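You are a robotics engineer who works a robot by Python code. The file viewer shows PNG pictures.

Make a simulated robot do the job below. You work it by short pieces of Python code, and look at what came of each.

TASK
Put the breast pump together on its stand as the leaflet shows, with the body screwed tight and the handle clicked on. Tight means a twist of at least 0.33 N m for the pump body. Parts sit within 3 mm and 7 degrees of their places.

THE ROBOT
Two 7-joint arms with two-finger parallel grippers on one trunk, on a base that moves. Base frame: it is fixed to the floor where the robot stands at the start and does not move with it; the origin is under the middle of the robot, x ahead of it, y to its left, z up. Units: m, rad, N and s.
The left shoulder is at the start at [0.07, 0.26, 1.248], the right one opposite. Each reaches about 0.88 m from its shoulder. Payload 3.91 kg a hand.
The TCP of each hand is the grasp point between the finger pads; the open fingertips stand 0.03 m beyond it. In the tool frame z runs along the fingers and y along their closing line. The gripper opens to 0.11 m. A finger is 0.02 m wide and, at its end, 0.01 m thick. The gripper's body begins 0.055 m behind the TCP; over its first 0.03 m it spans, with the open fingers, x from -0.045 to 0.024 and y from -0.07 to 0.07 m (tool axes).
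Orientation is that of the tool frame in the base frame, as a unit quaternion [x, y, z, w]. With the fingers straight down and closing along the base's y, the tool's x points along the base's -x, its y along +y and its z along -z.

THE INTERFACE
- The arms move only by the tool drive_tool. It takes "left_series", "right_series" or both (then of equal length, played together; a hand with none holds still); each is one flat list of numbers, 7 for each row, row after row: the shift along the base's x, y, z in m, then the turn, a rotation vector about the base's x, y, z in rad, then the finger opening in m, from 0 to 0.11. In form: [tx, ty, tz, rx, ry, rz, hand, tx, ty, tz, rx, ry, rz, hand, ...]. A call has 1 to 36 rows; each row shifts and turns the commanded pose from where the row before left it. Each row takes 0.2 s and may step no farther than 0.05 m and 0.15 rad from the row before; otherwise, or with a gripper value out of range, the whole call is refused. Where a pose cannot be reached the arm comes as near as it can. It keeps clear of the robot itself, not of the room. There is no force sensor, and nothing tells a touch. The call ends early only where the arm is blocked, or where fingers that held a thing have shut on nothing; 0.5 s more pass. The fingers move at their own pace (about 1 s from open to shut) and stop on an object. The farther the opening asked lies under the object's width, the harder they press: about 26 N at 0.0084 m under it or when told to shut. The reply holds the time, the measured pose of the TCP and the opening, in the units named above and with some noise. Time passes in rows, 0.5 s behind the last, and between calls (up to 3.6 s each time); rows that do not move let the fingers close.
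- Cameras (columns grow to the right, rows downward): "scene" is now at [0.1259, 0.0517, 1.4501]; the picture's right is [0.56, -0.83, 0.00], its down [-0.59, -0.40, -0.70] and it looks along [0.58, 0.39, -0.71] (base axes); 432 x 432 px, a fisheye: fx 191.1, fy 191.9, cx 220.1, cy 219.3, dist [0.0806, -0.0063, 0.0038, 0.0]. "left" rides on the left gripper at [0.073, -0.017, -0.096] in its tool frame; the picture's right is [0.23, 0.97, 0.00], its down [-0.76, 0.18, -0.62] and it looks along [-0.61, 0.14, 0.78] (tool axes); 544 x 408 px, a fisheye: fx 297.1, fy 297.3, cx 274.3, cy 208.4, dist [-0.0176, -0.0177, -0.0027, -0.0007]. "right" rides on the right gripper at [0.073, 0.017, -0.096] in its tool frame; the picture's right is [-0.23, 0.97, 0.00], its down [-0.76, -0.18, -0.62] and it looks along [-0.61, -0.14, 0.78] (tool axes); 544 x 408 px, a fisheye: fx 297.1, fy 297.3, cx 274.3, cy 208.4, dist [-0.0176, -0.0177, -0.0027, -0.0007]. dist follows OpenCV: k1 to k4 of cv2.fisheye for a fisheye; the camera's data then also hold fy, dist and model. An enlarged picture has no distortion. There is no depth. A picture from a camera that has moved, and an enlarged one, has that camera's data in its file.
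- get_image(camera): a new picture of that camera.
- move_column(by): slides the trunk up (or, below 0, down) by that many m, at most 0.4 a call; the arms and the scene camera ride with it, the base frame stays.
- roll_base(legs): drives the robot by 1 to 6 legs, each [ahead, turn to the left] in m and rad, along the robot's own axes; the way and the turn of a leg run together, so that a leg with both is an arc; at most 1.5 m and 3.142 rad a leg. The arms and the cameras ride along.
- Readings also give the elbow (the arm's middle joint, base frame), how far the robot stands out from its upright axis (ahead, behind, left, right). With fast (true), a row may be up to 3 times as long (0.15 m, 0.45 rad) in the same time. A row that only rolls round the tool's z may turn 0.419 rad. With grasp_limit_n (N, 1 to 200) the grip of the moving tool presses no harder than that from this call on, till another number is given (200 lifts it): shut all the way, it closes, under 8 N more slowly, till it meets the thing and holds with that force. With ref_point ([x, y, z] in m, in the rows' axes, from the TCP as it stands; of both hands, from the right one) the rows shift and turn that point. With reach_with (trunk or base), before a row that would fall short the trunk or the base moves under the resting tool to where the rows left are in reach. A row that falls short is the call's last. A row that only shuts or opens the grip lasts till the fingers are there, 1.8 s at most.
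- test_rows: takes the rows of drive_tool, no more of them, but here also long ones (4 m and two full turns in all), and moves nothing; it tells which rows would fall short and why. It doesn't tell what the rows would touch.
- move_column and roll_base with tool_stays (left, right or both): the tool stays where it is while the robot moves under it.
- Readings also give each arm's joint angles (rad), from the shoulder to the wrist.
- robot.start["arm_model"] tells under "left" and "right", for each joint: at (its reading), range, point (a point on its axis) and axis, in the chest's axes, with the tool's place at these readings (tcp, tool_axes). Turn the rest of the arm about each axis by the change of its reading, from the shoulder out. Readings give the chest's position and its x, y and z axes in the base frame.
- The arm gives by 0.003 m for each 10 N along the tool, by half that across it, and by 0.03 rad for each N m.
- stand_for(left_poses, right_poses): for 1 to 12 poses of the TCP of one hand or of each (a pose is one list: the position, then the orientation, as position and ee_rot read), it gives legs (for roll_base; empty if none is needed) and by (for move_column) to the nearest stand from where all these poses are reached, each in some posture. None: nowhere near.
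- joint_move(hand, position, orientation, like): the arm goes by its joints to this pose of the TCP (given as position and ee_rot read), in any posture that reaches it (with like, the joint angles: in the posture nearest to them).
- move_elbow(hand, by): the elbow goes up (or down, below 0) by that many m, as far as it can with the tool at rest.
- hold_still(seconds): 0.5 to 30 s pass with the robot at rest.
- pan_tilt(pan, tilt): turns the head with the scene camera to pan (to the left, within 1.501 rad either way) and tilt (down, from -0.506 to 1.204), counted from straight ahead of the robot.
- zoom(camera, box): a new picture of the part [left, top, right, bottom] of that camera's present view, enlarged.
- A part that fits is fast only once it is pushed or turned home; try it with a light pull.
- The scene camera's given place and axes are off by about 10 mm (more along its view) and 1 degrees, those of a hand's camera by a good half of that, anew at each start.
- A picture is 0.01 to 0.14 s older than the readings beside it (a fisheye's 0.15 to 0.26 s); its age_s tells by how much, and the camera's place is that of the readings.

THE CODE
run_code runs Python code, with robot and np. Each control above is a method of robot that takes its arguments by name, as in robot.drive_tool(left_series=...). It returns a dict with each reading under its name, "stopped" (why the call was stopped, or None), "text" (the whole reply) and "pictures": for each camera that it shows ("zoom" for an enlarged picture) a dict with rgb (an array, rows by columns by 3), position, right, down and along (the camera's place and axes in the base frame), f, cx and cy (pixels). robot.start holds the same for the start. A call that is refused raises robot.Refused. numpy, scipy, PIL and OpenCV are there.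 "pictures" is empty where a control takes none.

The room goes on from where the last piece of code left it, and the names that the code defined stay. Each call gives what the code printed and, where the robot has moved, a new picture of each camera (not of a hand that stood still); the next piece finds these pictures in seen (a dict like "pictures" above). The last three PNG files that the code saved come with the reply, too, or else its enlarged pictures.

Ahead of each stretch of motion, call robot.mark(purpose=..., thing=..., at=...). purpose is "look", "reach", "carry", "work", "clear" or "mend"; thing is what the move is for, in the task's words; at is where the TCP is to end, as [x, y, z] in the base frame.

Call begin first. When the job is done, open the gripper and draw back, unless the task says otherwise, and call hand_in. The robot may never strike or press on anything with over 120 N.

Request:
begin()

```text
The code runs in /workdir/runs/start0.
time_s: 0.0
left_position: [0.4033, 0.4883, 1.1091]
left_ee_rot: [0.0, 1.0, 0.0, 0.0]
left_opening: 0.1098
left_joint angles: [-0.405, 2.147, 0.337, 2.04, -1.203, 0.405, 2.332]
left_elbow: [0.1801, 0.5715, 1.4346]
right_position: [0.3138, 0.0491, 1.1161]
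right_ee_rot: [0.0, 1.0, 0.001, 0.0]
right_opening: 0.1101
right_joint angles: [2.143, -0.141, -1.611, 2.082, -1.168, 0.426, -2.412]
right_elbow: [0.3829, -0.1762, 1.4462]
trunk travel left (down, up): [-0.758, 0.182]
robot x, y, heading: [-0.0005, -0.0031, 0.0]
stands out: [0.466, 0.284, 0.656, 0.324]
chest position: [0.0008, -0.0002, 1.248]
chest axes: [[1.0, 0.0, -0.0001], [0.0, 1.0, -0.0003], [0.0001, 0.0003, 1.0]]
head pan, tilt: [0.597, 0.796]
at 0 s; pictures: scene, right, left
```

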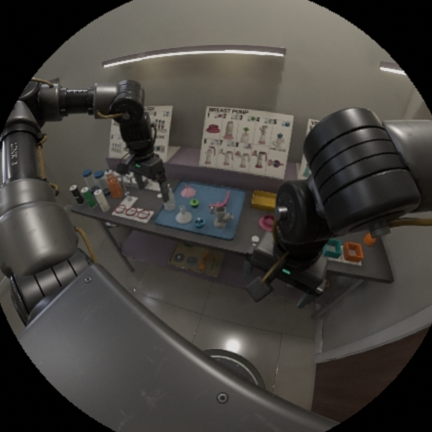

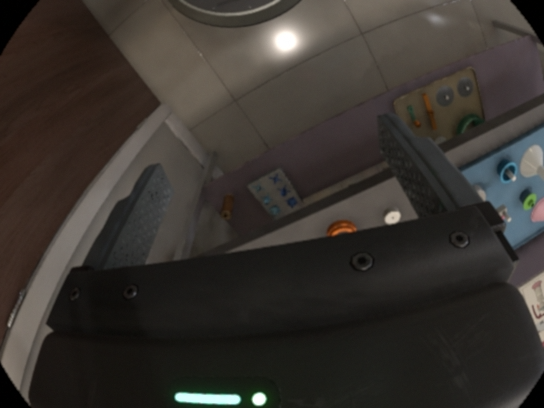

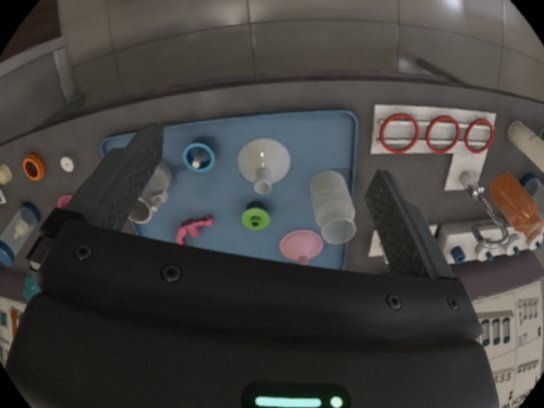

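```python
from PIL import Image
print(robot.start.keys())
def Z(cam, box, name=None):
    r = robot.zoom(camera=cam, box=box)
    p = r['pictures']['zoom']
    if name: Image.fromarray(p['rgb']).save(name)
    return p
a=Z('scene',[195,95,300,185],'a.png')
b=Z('scene',[150,165,250,250],'b.png')
print({k:(v if k!='rgb' else v.shape) for k,v in a.items()})
print(robot.start['arm_model'])
```

```text
dict_keys(['stopped', 'text', 'time_s', 'left_position', 'left_ee_rot', 'left_opening', 'left_joint angles', 'left_elbow', 'right_position', 'right_ee_rot', 'right_opening', 'right_joint angles', 'right_elbow', 'trunk travel left (down, up)', 'robot x, y, heading', 'stands out', 'chest position', 'chest axes', 'head pan, tilt', 'pictures', 'arm_model'])
{'position': array([0.1259, 0.0517, 1.4501]), 'right': array([ 5.614e-01, -8.275e-01,  1.000e-04]), 'down': array([-0.591 , -0.401 , -0.6999]), 'along': array([ 0.5793,  0.3929, -0.7142]), 'f': 672.8, 'cx': 99.2, 'cy': 534.4, 'age_s': 0.184, 'rgb': (432, 432, 3)}
{'left': {'at': [-0.40439, 2.14745, 0.33702, 2.04099, -1.20236, 0.40492, 2.33193], 'range': [[-1.15192, 2.96706], [-0.40143, 2.56563], [-2.56563, 2.56563], [0.03491, 2.51327], [-1.46608, 1.46608], [-2.00713, 2.00713], [-3.00197, 3.00197]], 'point': [[0.0698, 0.1875, 0.0001], [0.0698, 0.2598, 0.0002], [0.0942, 0.355, 0.0571], [0.1813, 0.5714, 0.1863], [0.3804, 0.4666, 0.1217], [0.4015, 0.4887, 0.0505], [0.4015, 0.4888, -0.0045]], 'axis': [[0.0, -1.0, -0.0003], [0.9194, 0.0001, -0.3933], [-0.2145, -0.8382, -0.5015], [-0.0071, 0.5148, -0.8573], [-0.6337, -0.6655, -0.3944], [-0.7242, 0.6896, 0.0], [-0.0003, -0.0003, 1.0]], 'slides': [False, False, False, False, False, False, False], 'tcp': [0.4016, 0.4888, -0.1395], 'tool_axes': [[-1.0, -0.0002, -0.0003], [-0.0002, 1.0, 0.0003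], [0.0003, 0.0003, -1.0]]}, 'right': {'at': [2.14292, -0.1419, -1.61042, 2.08148, -1.16675, 0.42673, -2.41152], 'range': [[-1.15192, 2.96706], [-0.40143, 2.56563], [-2.56563, 2.56563], [0.03491, 2.51327], [-1.46608, 1.46608], [-2.00713, 2.00713], [-3.00197, 3.00197]], 'point': [[0.0698, -0.1881, 0.0], [0.0698, -0.2605, 0.0], [0.1643, -0.2444, 0.0609], [0.3817, -0.1763, 0.1995], [0.2886, 0.0267, 0.1293], [0.3126, 0.0481, 0.0587], [0.3126, 0.0482, 0.0037]], 'axis': [[0.0, -1.0, -0.0003], [0.5415, 0.0002, -0.8407], [0.8322, 0.1414, 0.5361], [-0.5458, 0.039, 0.837], [0.6784, 0.6069, 0.4141], [-0.6668, 0.7453, 0.0001], [0.0001, 0.0003, -1.0]], 'slides': [False, False, False, False, False, False, False], 'tcp': [0.3126, 0.0482, -0.1313], 'tool_axes': [[-1.0, 0.0002, -0.0001], [0.0002, 1.0, 0.0003], [0.0001, 0.0003, -1.0]]}}
at 0 s; pictures: a.png, b.png
```

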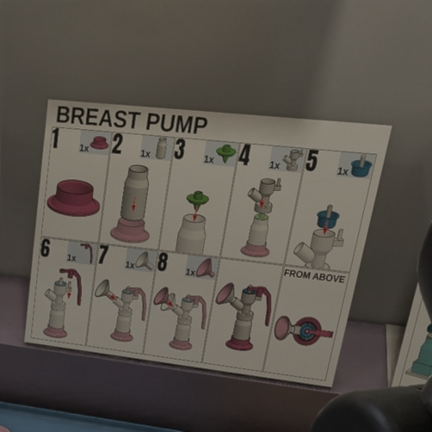

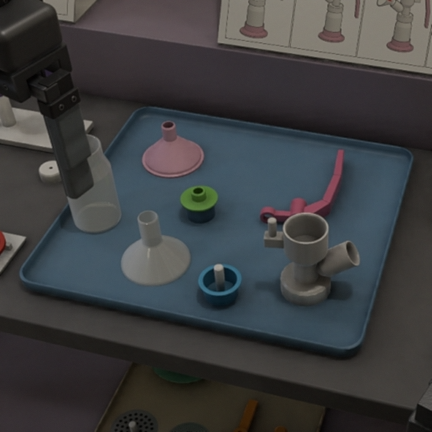

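```python
def ZZ(cam, box, name, s=2):
    p=Z(cam,box)
    im=Image.fromarray(p['rgb']); im=im.resize((im.width*s,im.height*s),Image.BICUBIC); im.save(name); return p
a=ZZ('scene',[200,105,250,155],'a.png')
b=ZZ('scene',[245,108,295,158],'b.png')
c=ZZ('scene',[198,133,248,183],'c.png')
```

```text
at 0 s; pictures: a.png, b.png, c.png
```

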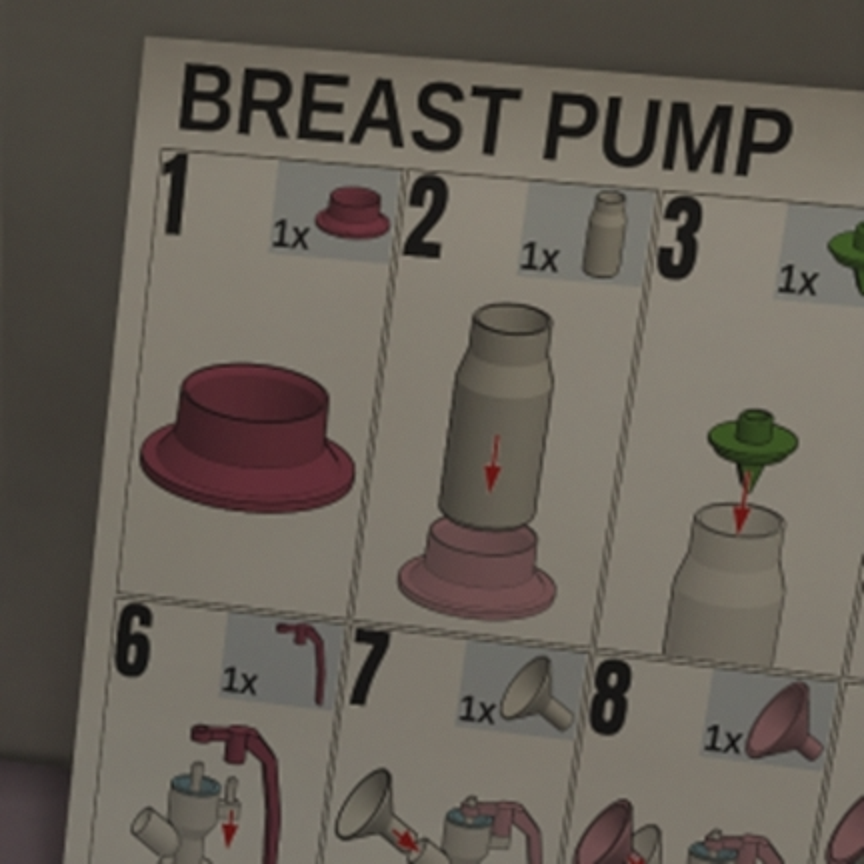

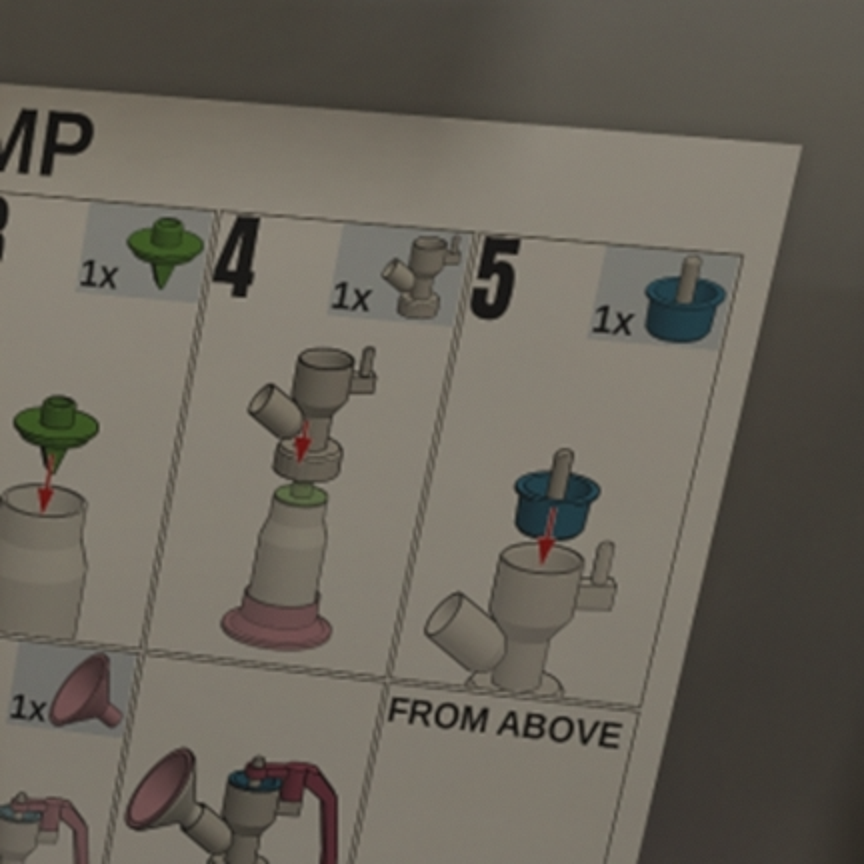

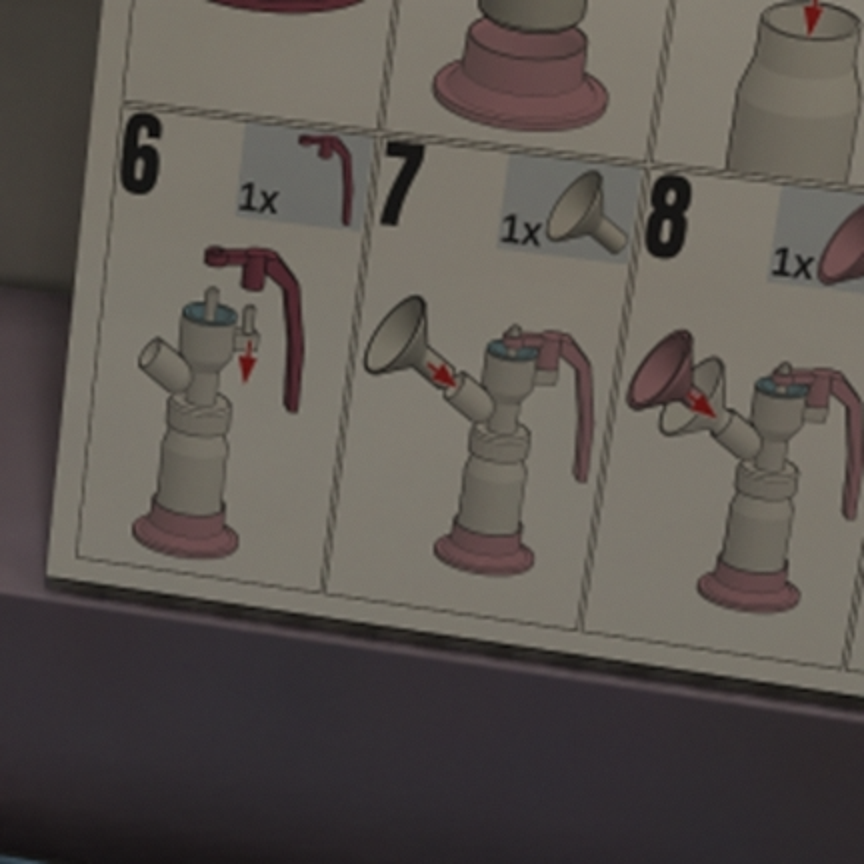

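```python
a=ZZ('scene',[240,135,290,185],'a.png')
b=ZZ('scene',[230,180,320,270],'b.png')
c=ZZ('scene',[190,185,245,240],'c.png')
```

```text
at 0 s; pictures: a.png, b.png, c.png
```

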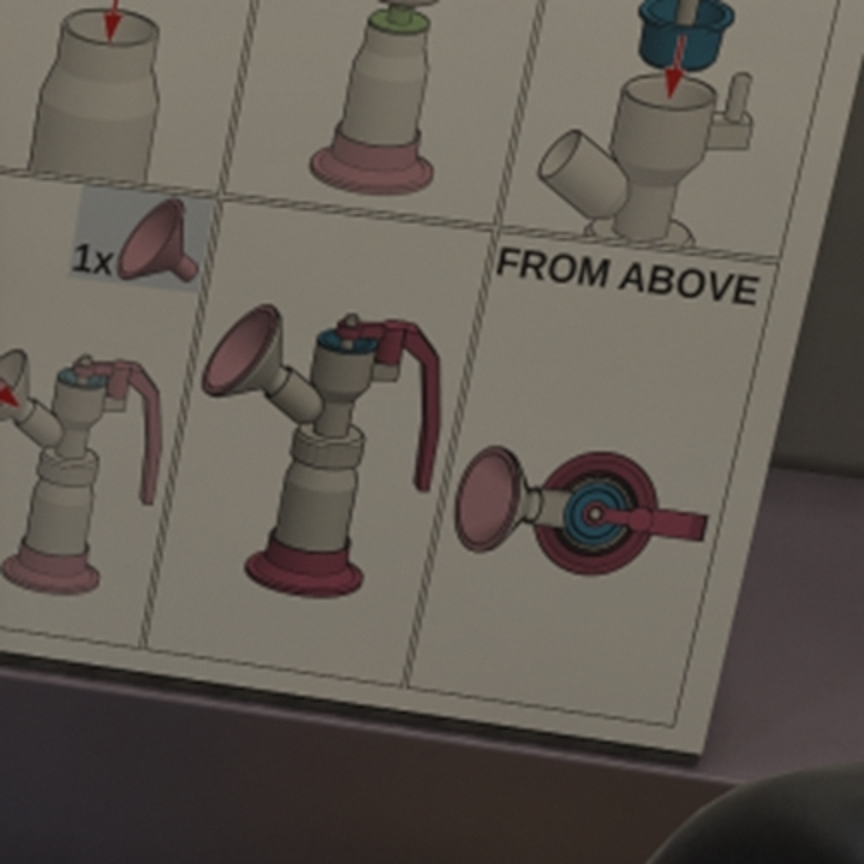

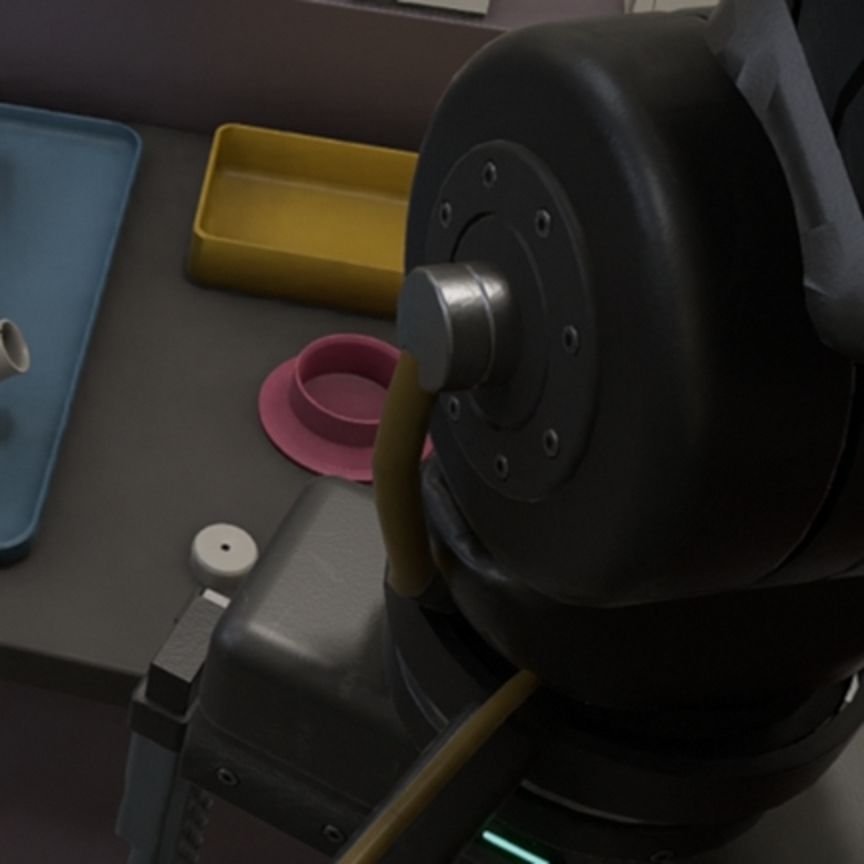

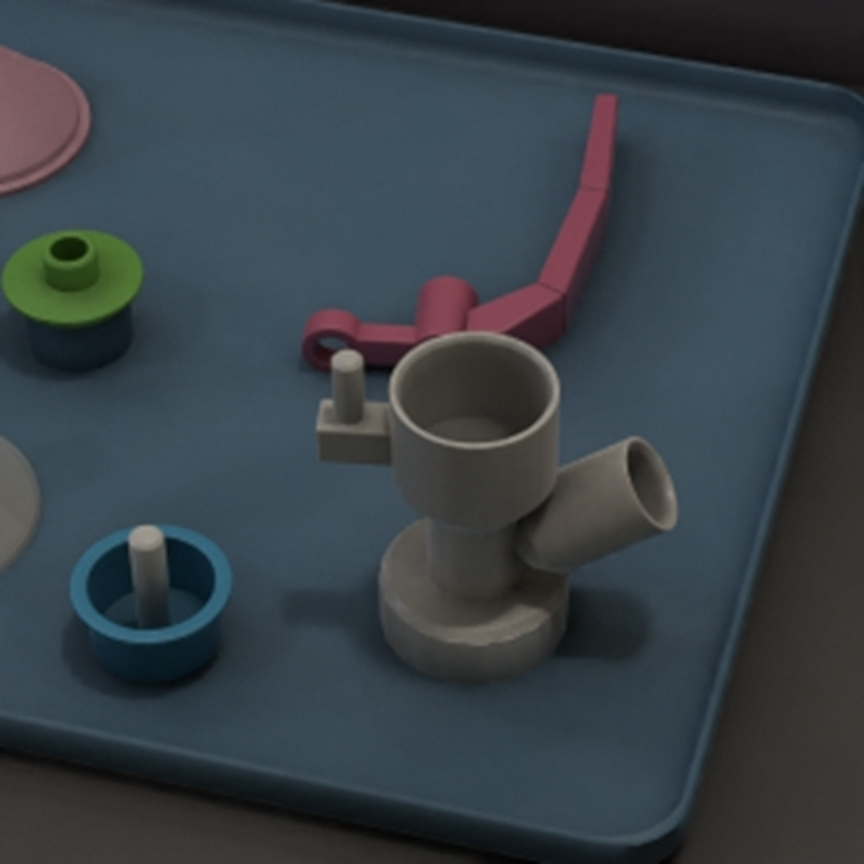

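```python
import cv2, pickle
from scipy.spatial.transform import Rotation as Rot
np.set_printoptions(precision=4, suppress=True)
PICS={}
def ZS(cam, box, name, s=2):
    p=Z(cam,box)
    im=Image.fromarray(p['rgb']); im=im.resize((im.width*s,im.height*s),Image.BICUBIC); im.save(name+'.png')
    q=dict(p); q['f']=p['f']*s; q['cx']=(p['cx']+.5)*s-.5; q['cy']=(p['cy']+.5)*s-.5; q['rgb']=np.array(im); q['cam']=cam
    PICS[name]=q
    print(name, {k:(v if k!='rgb' else v.shape) for k,v in q.items()})
    return q
ZS('left',[170,120,300,240],'L1')
ZS('left',[260,155,380,275],'L2')
ZS('left',[110,145,230,255],'L3')
```

```text
L1 {'position': array([0.3297, 0.4726, 1.204 ]), 'right': array([-0.2271,  0.9739, -0.0009]), 'down': array([0.7619, 0.1782, 0.6226]), 'along': array([ 0.6065,  0.1407, -0.7826]), 'f': 2315.4, 'cx': 880.5, 'cy': 787.7, 'age_s': 0.227, 'rgb': (1088, 1088, 3), 'cam': 'left'}
L2 {'position': array([0.3297, 0.4726, 1.204 ]), 'right': array([-0.2271,  0.9739, -0.0009]), 'down': array([0.7619, 0.1782, 0.6226]), 'along': array([ 0.6065,  0.1407, -0.7826]), 'f': 2531.4, 'cx': 125.5, 'cy': 482.5, 'age_s': 0.227, 'rgb': (1088, 1088, 3), 'cam': 'left'}
L3 {'position': array([0.3297, 0.4726, 1.204 ]), 'right': array([-0.2271,  0.9739, -0.0009]), 'down': array([0.7619, 0.1782, 0.6226]), 'along': array([ 0.6065,  0.1407, -0.7826]), 'f': 2242.2, 'cx': 1425.5, 'cy': 618.9, 'age_s': 0.227, 'rgb': (1088, 1088, 3), 'cam': 'left'}
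at 0 s; pictures: L1.png, L2.png, L3.png
```

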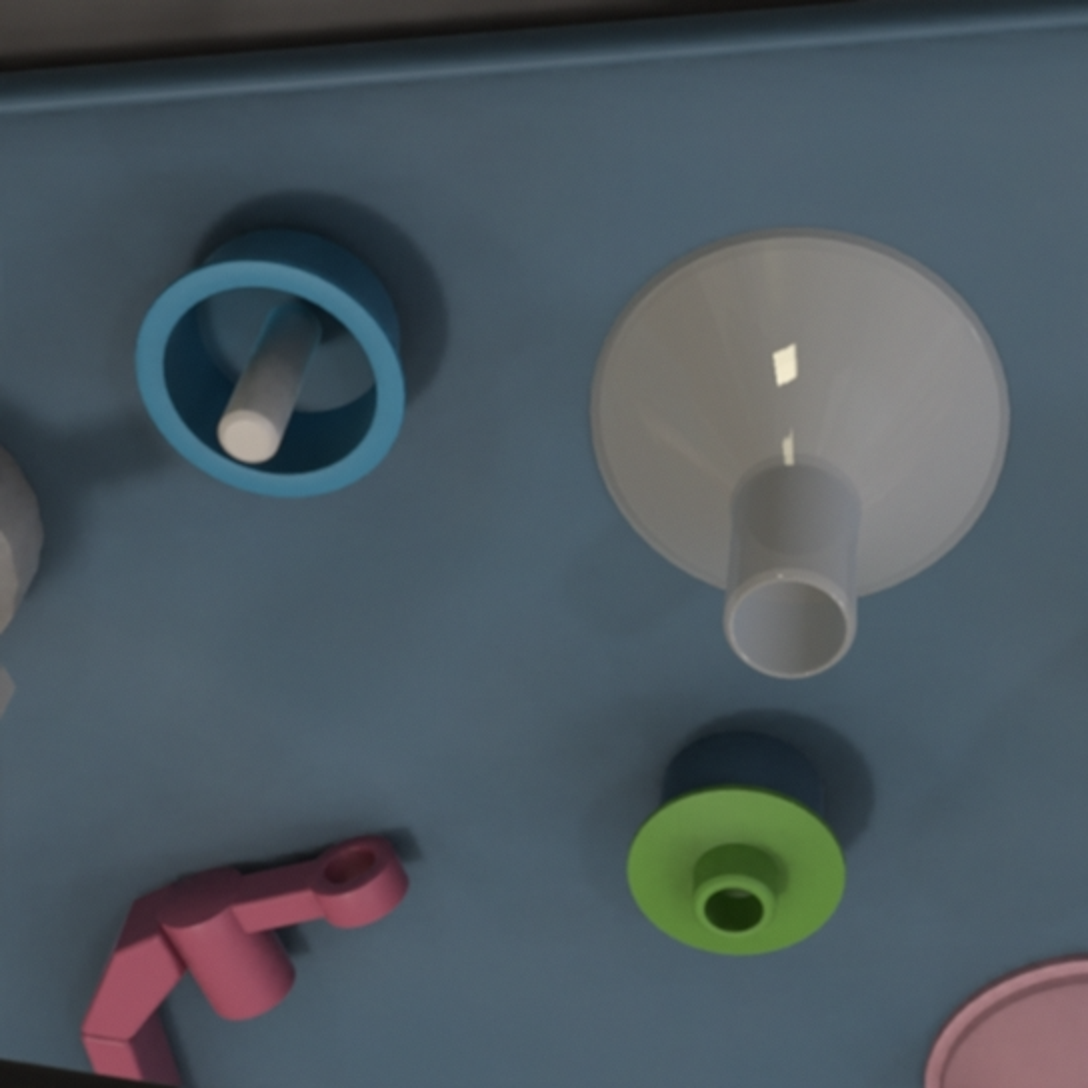

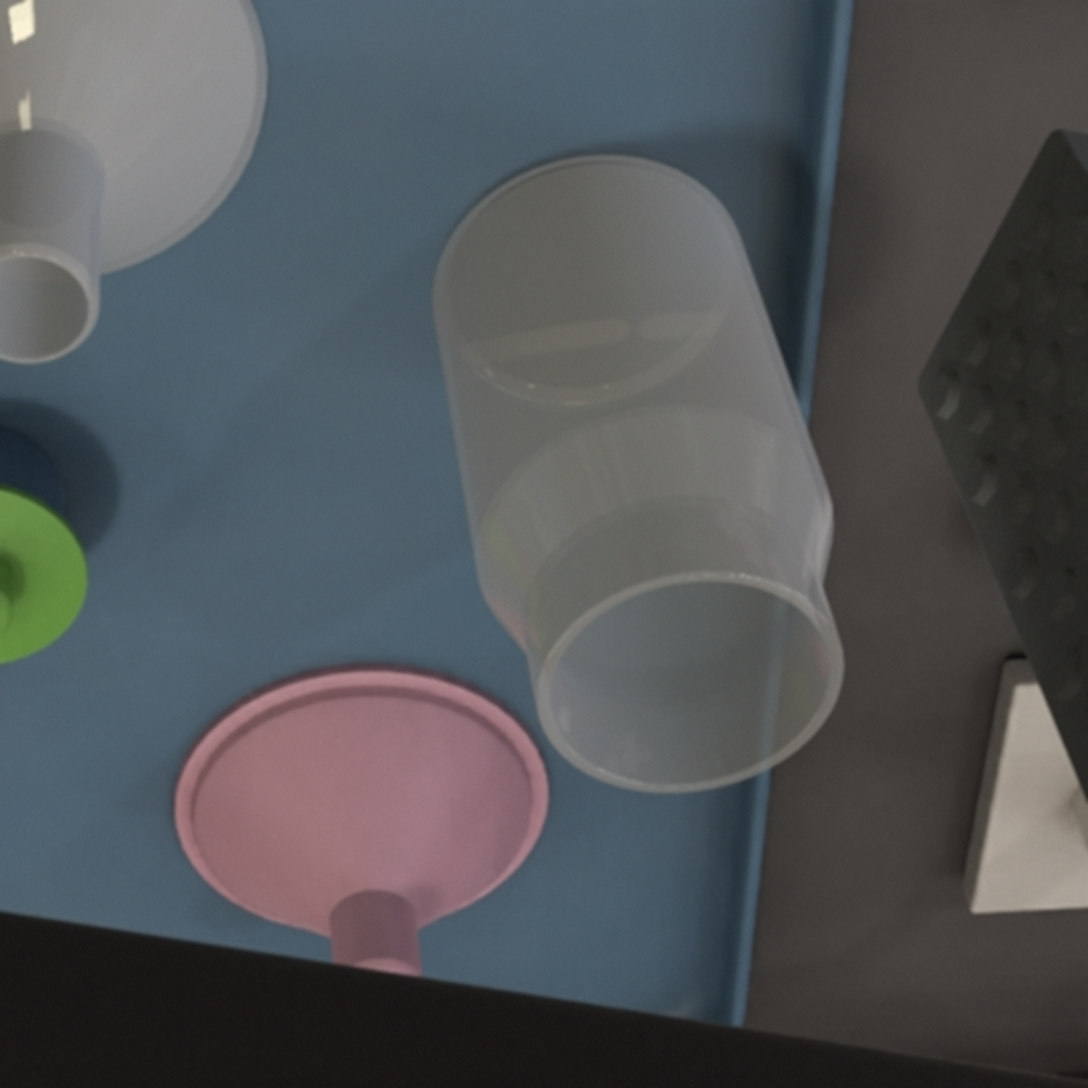

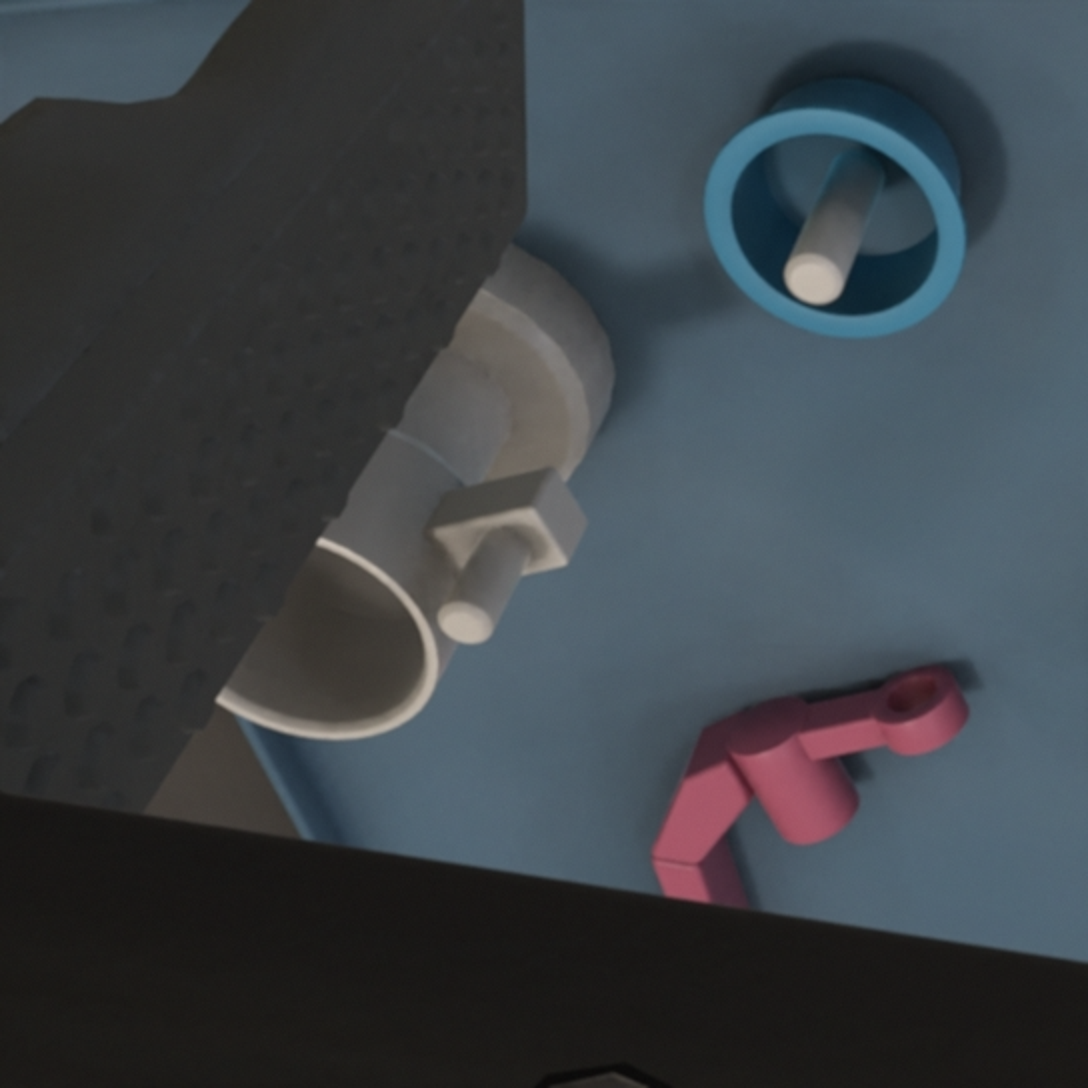

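```python
ZS('scene',[158,180,208,230],'S1')
ZS('scene',[190,188,240,238],'S2')
ZS('right',[444,130,544,230],'R1')
```

```text
S1 {'position': array([0.1259, 0.0517, 1.4501]), 'right': array([ 0.5614, -0.8275,  0.0001]), 'down': array([-0.591 , -0.401 , -0.6999]), 'along': array([ 0.5793,  0.3929, -0.7142]), 'f': 3149.8, 'cx': 1064.5, 'cy': 676.7, 'age_s': 0.184, 'rgb': (864, 864, 3), 'cam': 'scene'}
S2 {'position': array([0.1259, 0.0517, 1.4501]), 'right': array([ 0.5614, -0.8275,  0.0001]), 'down': array([-0.591 , -0.401 , -0.6999]), 'along': array([ 0.5793,  0.3929, -0.7142]), 'f': 3223.2, 'cx': 519.5, 'cy': 539.7, 'age_s': 0.184, 'rgb': (864, 864, 3), 'cam': 'scene'}
R1 {'position': array([0.2397, 0.066 , 1.2128]), 'right': array([0.2286, 0.9735, 0.0003]), 'down': array([ 0.7608, -0.1789,  0.6239]), 'along': array([ 0.6075, -0.1423, -0.7815]), 'f': 1387.0, 'cx': -902.3, 'cy': 757.3, 'age_s': 0.189, 'rgb': (1088, 1088, 3), 'cam': 'right'}
at 0 s; pictures: S1.png, S2.png, R1.png
```

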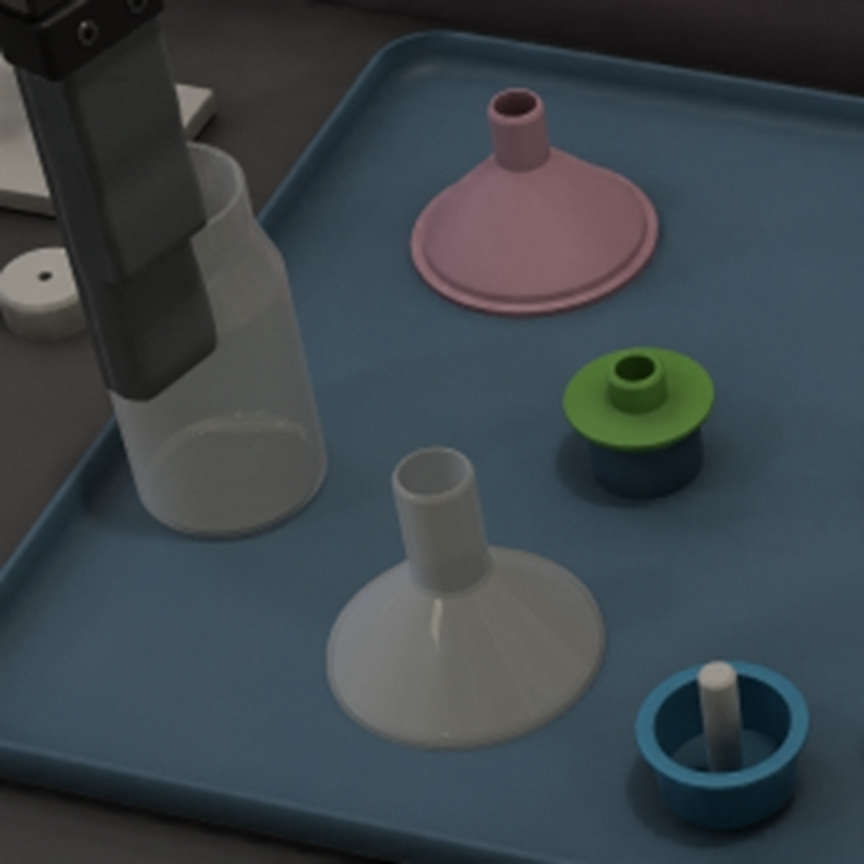

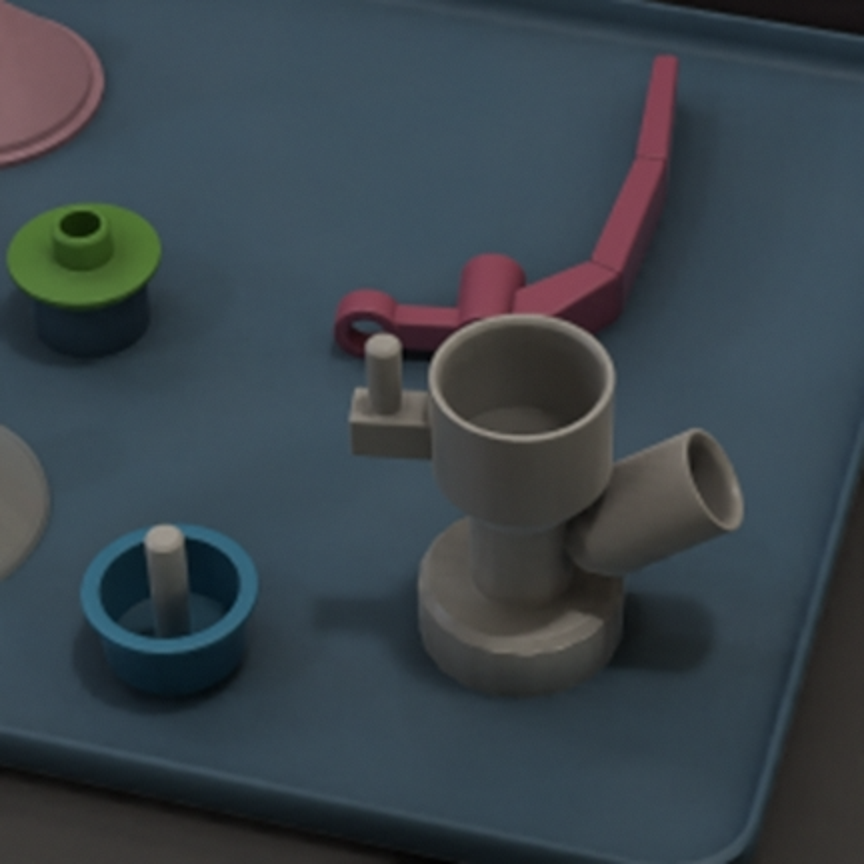

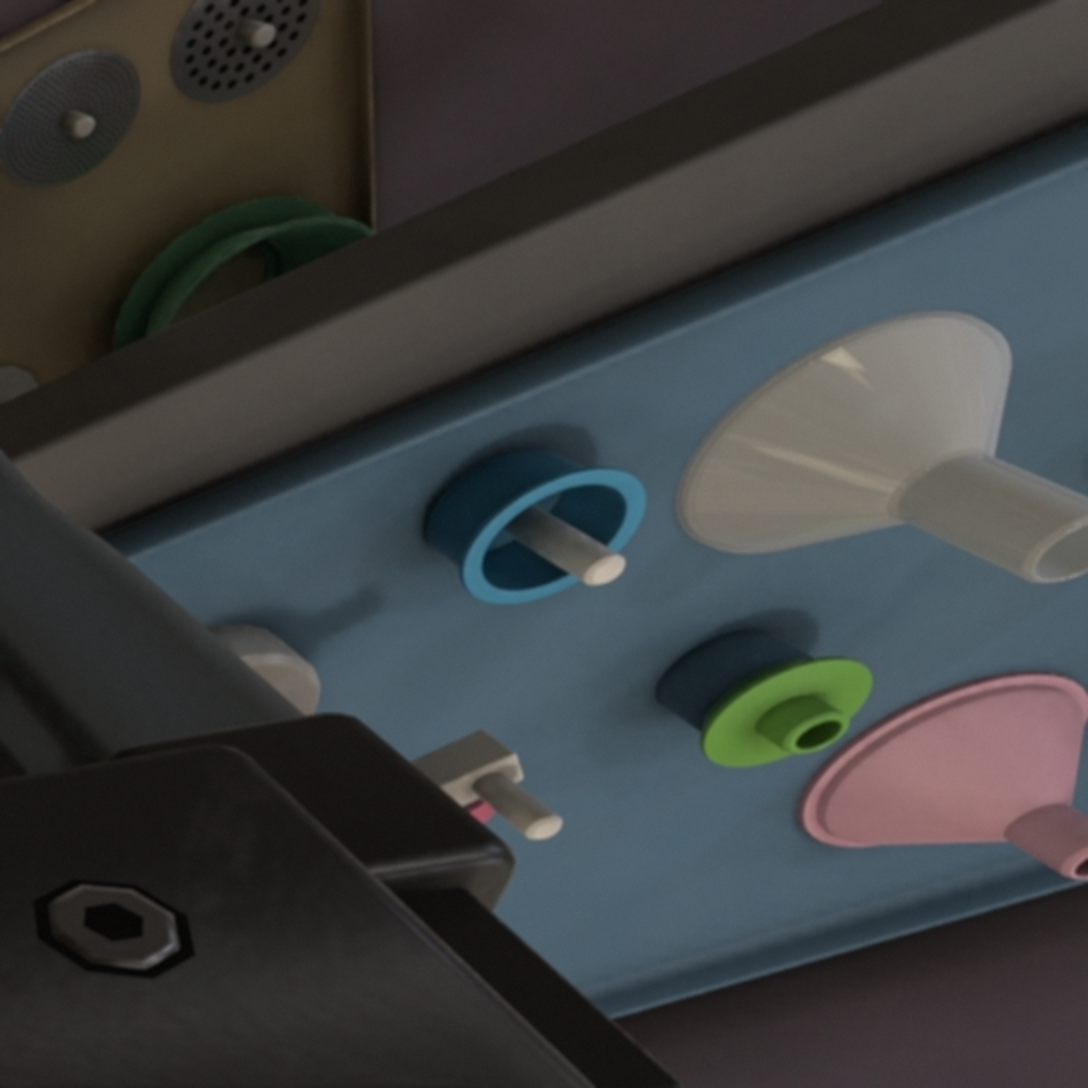

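```python
def ray(p,u,v):
    if isinstance(p,str): p=PICS[p]
    d=np.array(p['along'])+np.array(p['right'])*(u-p['cx'])/p['f']+np.array(p['down'])*(v-p['cy'])/p['f']
    return np.array(p['position']), d/np.linalg.norm(d)
def proj(p,X):
    if isinstance(p,str): p=PICS[p]
    d=np.asarray(X)-p['position']; z=d@p['along']
    return np.stack([p['cx']+p['f']*(d@p['right'])/z, p['cy']+p['f']*(d@p['down'])/z],-1)
def tri(*obs):
    A=np.zeros((3,3));b=np.zeros(3);R=[]
    for n,u,v in obs:
        o,d=ray(n,u,v); M=np.eye(3)-np.outer(d,d); A+=M;b+=M@o;R.append((o,M))
    X=np.linalg.solve(A,b)
    return X,np.array([np.linalg.norm(M@(X-o)) for o,M in R])
def onz(p,u,v,z):
    o,d=ray(p,u,v); return o+d*(z-o[2])/d[2]
obs={'dia_stem':[('L1',249,437),('S2',165,538),('R1',604,569)],
'valve_top':[('L1',735,907),('S2',80,223),('R1',818,733)],
'pin':[('L3',464,622),('S2',383,345),('R1',544,826)],
'shield_top':[('L1',790,626),('S1',433,473),('R1',1068,547)],
'handle_k':[('L3',678,861),('S2',604,265)],
'cup':[('L3',325,636),('S2',521,377)],
}
for k,o in obs.items():
    print(k,tri(*o))
    if len(o)==3: print('   LR',tri(o[0],o[2]),' LS',tri(o[0],o[1]))
```

```text
dia_stem (array([0.5242, 0.4209, 0.8938]), array([0.0022, 0.007 , 0.0067]))
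   LR (array([0.5251, 0.4187, 0.8888]), array([0.003, 0.003]))  LS (array([0.5194, 0.4207, 0.9056]), array([0.0012, 0.0012]))
valve_top (array([0.6052, 0.5125, 0.8906]), array([0.0029, 0.0091, 0.0073]))
   LR (array([0.6072, 0.5105, 0.8846]), array([0.0026, 0.0026]))  LS (array([0.5932, 0.5078, 0.9084]), array([0.0026, 0.0026]))
pin (array([0.563 , 0.3831, 0.9455]), array([0.002 , 0.0074, 0.0065]))
   LR (array([0.5635, 0.3805, 0.9412]), array([0.0025, 0.0025]))  LS (array([0.5581, 0.3838, 0.9548]), array([0.0027, 0.0027]))
shield_top (array([0.5236, 0.5068, 0.9168]), array([0.0032, 0.0084, 0.0073]))
   LR (array([0.5254, 0.5049, 0.911 ]), array([0.0031, 0.0031]))  LS (array([0.514 , 0.502 , 0.9346]), array([0.0008, 0.0008]))
handle_k (array([0.6755, 0.399 , 0.886 ]), array([0.004, 0.004]))
cup (array([0.5772, 0.3589, 0.9427]), array([0.0031, 0.0031]))
at 0 s; pictures: none, as the robot has not moved
```

```python
ZS('scene',[120,140,300,320],'S3')
ZS('scene',[240,195,290,245],'S4')
ZS('left',[10,130,110,230],'L4')
```

```text
S3 {'position': array([0.1259, 0.0517, 1.4501]), 'right': array([ 0.5614, -0.8275,  0.0001]), 'down': array([-0.591 , -0.401 , -0.6999]), 'along': array([ 0.5793,  0.3929, -0.7142]), 'f': 797.0, 'cx': 487.1, 'cy': 374.3, 'age_s': 0.184, 'rgb': (864, 864, 3), 'cam': 'scene'}
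S4 {'position': array([0.1259, 0.0517, 1.4501]), 'right': array([ 0.5614, -0.8275,  0.0001]), 'down': array([-0.591 , -0.401 , -0.6999]), 'along': array([ 0.5793,  0.3929, -0.7142]), 'f': 3128.4, 'cx': -325.7, 'cy': 420.5, 'age_s': 0.184, 'rgb': (864, 864, 3), 'cam': 'scene'}
L4 {'position': array([0.3297, 0.4726, 1.204 ]), 'right': array([-0.2271,  0.9739, -0.0009]), 'down': array([0.7619, 0.1782, 0.6226]), 'along': array([ 0.6065,  0.1407, -0.7826]), 'f': 1457.4, 'cx': 1998.1, 'cy': 762.3, 'age_s': 0.227, 'rgb': (1088, 1088, 3), 'cam': 'left'}
at 0 s; pictures: S3.png, S4.png, L4.png
```

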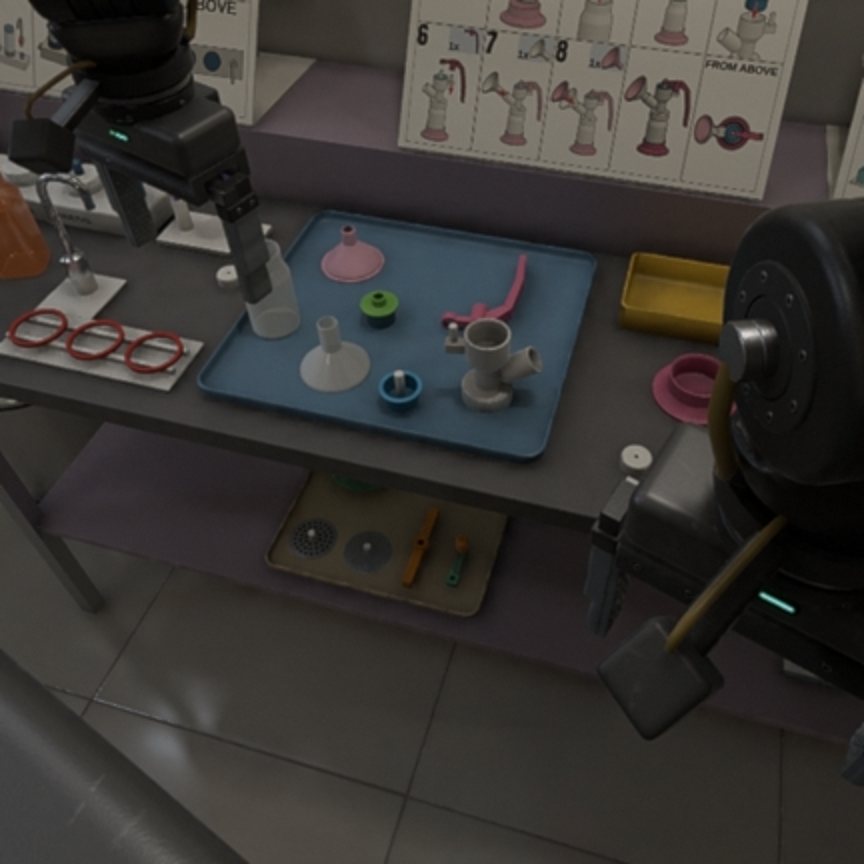

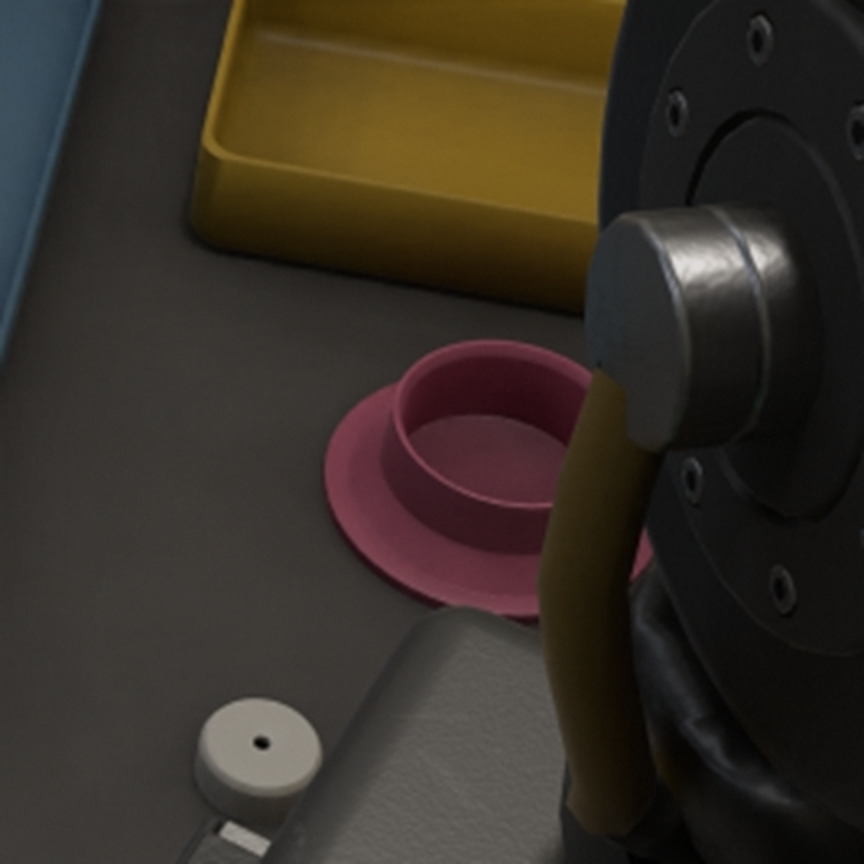

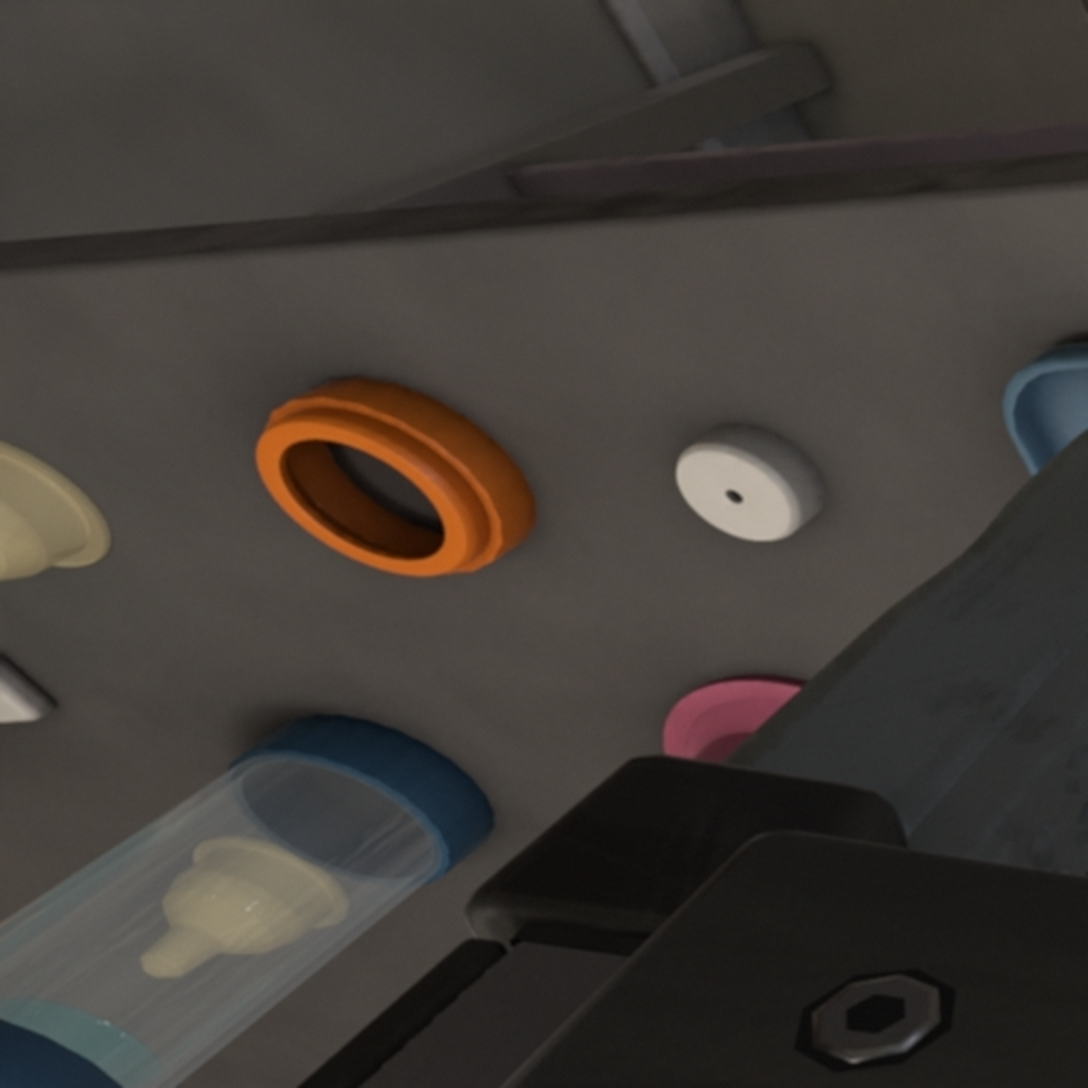

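```python
zt=0.85
for n,pt in {'stand':('S4',495,490),'white':('S4',261,760),'whiteL':('L4',755,478),'orange':('L4',410,470),'tube':('L4',370,800),'teat':('L4',20,505),
 'edge1':('S3',0,385),'edge2':('S3',595,515),'trayFL':('S3',200,388),'trayFR':('S3',543,460),'trayBR':('S3',596,258),'trayBL':('S3',320,212),'yelFL':('S3',620,328),'yelBL':('S3',630,275),'back1':('S3',330,207),'back2':('S3',620,250)}.items():
    print(n,onz(*pt,zt))
print(tri(('S4',261,742),('L4',734,496)))
st=robot.start
print({k:(v if k!='rgb' else v.shape) for k,v in st['pictures']['left'].items()})
def fproj(p,X):
    d=np.asarray(X,float)-p['position']; x=d@p['right'];y=d@p['down'];z=d@p['along']
    r=np.hypot(x,y); th=np.arctan2(r,z); k=p['dist']
    td=th*(1+k[0]*th**2+k[1]*th**4+k[2]*th**6+k[3]*th**8)
    return np.stack([p['cx']+p['f']*td*x/np.maximum(r,1e-9),p['cy']+p['fy']*td*y/np.maximum(r,1e-9)],-1)
ZS('left',[0,150,130,330],'L5',1)
ZS('scene',[300,190,400,300],'S5',2)
ZS('right',[200,150,460,290],'R2',2)
```

```text
stand [0.7126 0.189  0.85  ]
white [0.5971 0.1992 0.85  ]
whiteL [0.5851 0.1886 0.85  ]
orange [0.6035 0.0992 0.85  ]
tube [0.7366 0.0367 0.85  ]
teat [ 0.6396 -0.009   0.85  ]
edge1 [0.3152 0.7924 0.85  ]
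edge2 [0.5206 0.2022 0.85  ]
trayFL [0.4291 0.617  0.85  ]
trayFR [0.5479 0.2735 0.85  ]
trayBR [0.8536 0.3834 0.85  ]
trayBL [0.7368 0.732  0.85  ]
yelFL [0.756  0.2996 0.85  ]
yelBL [0.8472 0.3336 0.85  ]
back1 [0.7529 0.7289 0.85  ]
back2 [0.8848 0.3666 0.85  ]
(array([0.5816, 0.1962, 0.8703]), array([0.0035, 0.0035]))
{'position': array([0.3297, 0.4726, 1.204 ]), 'right': array([-0.2271,  0.9739, -0.0009]), 'down': array([0.7619, 0.1782, 0.6226]), 'along': array([ 0.6065,  0.1407, -0.7826]), 'f': 297.1, 'cx': 274.3, 'cy': 208.4, 'fy': 297.3, 'dist': array([-0.0176, -0.0177, -0.0027, -0.0007]), 'model': 'fisheye', 'age_s': 0.227, 'rgb': (408, 544, 3)}
L5 {'position': array([0.3297, 0.4726, 1.204 ]), 'right': array([-0.2271,  0.9739, -0.0009]), 'down': array([0.7619, 0.1782, 0.6226]), 'along': array([ 0.6065,  0.1407, -0.7826]), 'f': 496.1, 'cx': 808.6, 'cy': 169.6, 'age_s': 0.227, 'rgb': (544, 544, 3), 'cam': 'left'}
S5 {'position': array([0.1259, 0.0517, 1.4501]), 'right': array([ 0.5614, -0.8275,  0.0001]), 'down': array([-0.591 , -0.401 , -0.6999]), 'along': array([ 0.5793,  0.3929, -0.7142]), 'f': 994.2, 'cx': -436.7, 'cy': 241.3, 'age_s': 0.184, 'rgb': (864, 864, 3), 'cam': 'scene'}
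R2 {'position': array([0.2397, 0.066 , 1.2128]), 'right': array([0.2286, 0.9735, 0.0003]), 'down': array([ 0.7608, -0.1789,  0.6239]), 'along': array([ 0.6075, -0.1423, -0.7815]), 'f': 1065.2, 'cx': 280.3, 'cy': 491.3, 'age_s': 0.189, 'rgb': (1088, 1088, 3), 'cam': 'right'}
at 0 s; pictures: L5.png, S5.png, R2.png
```

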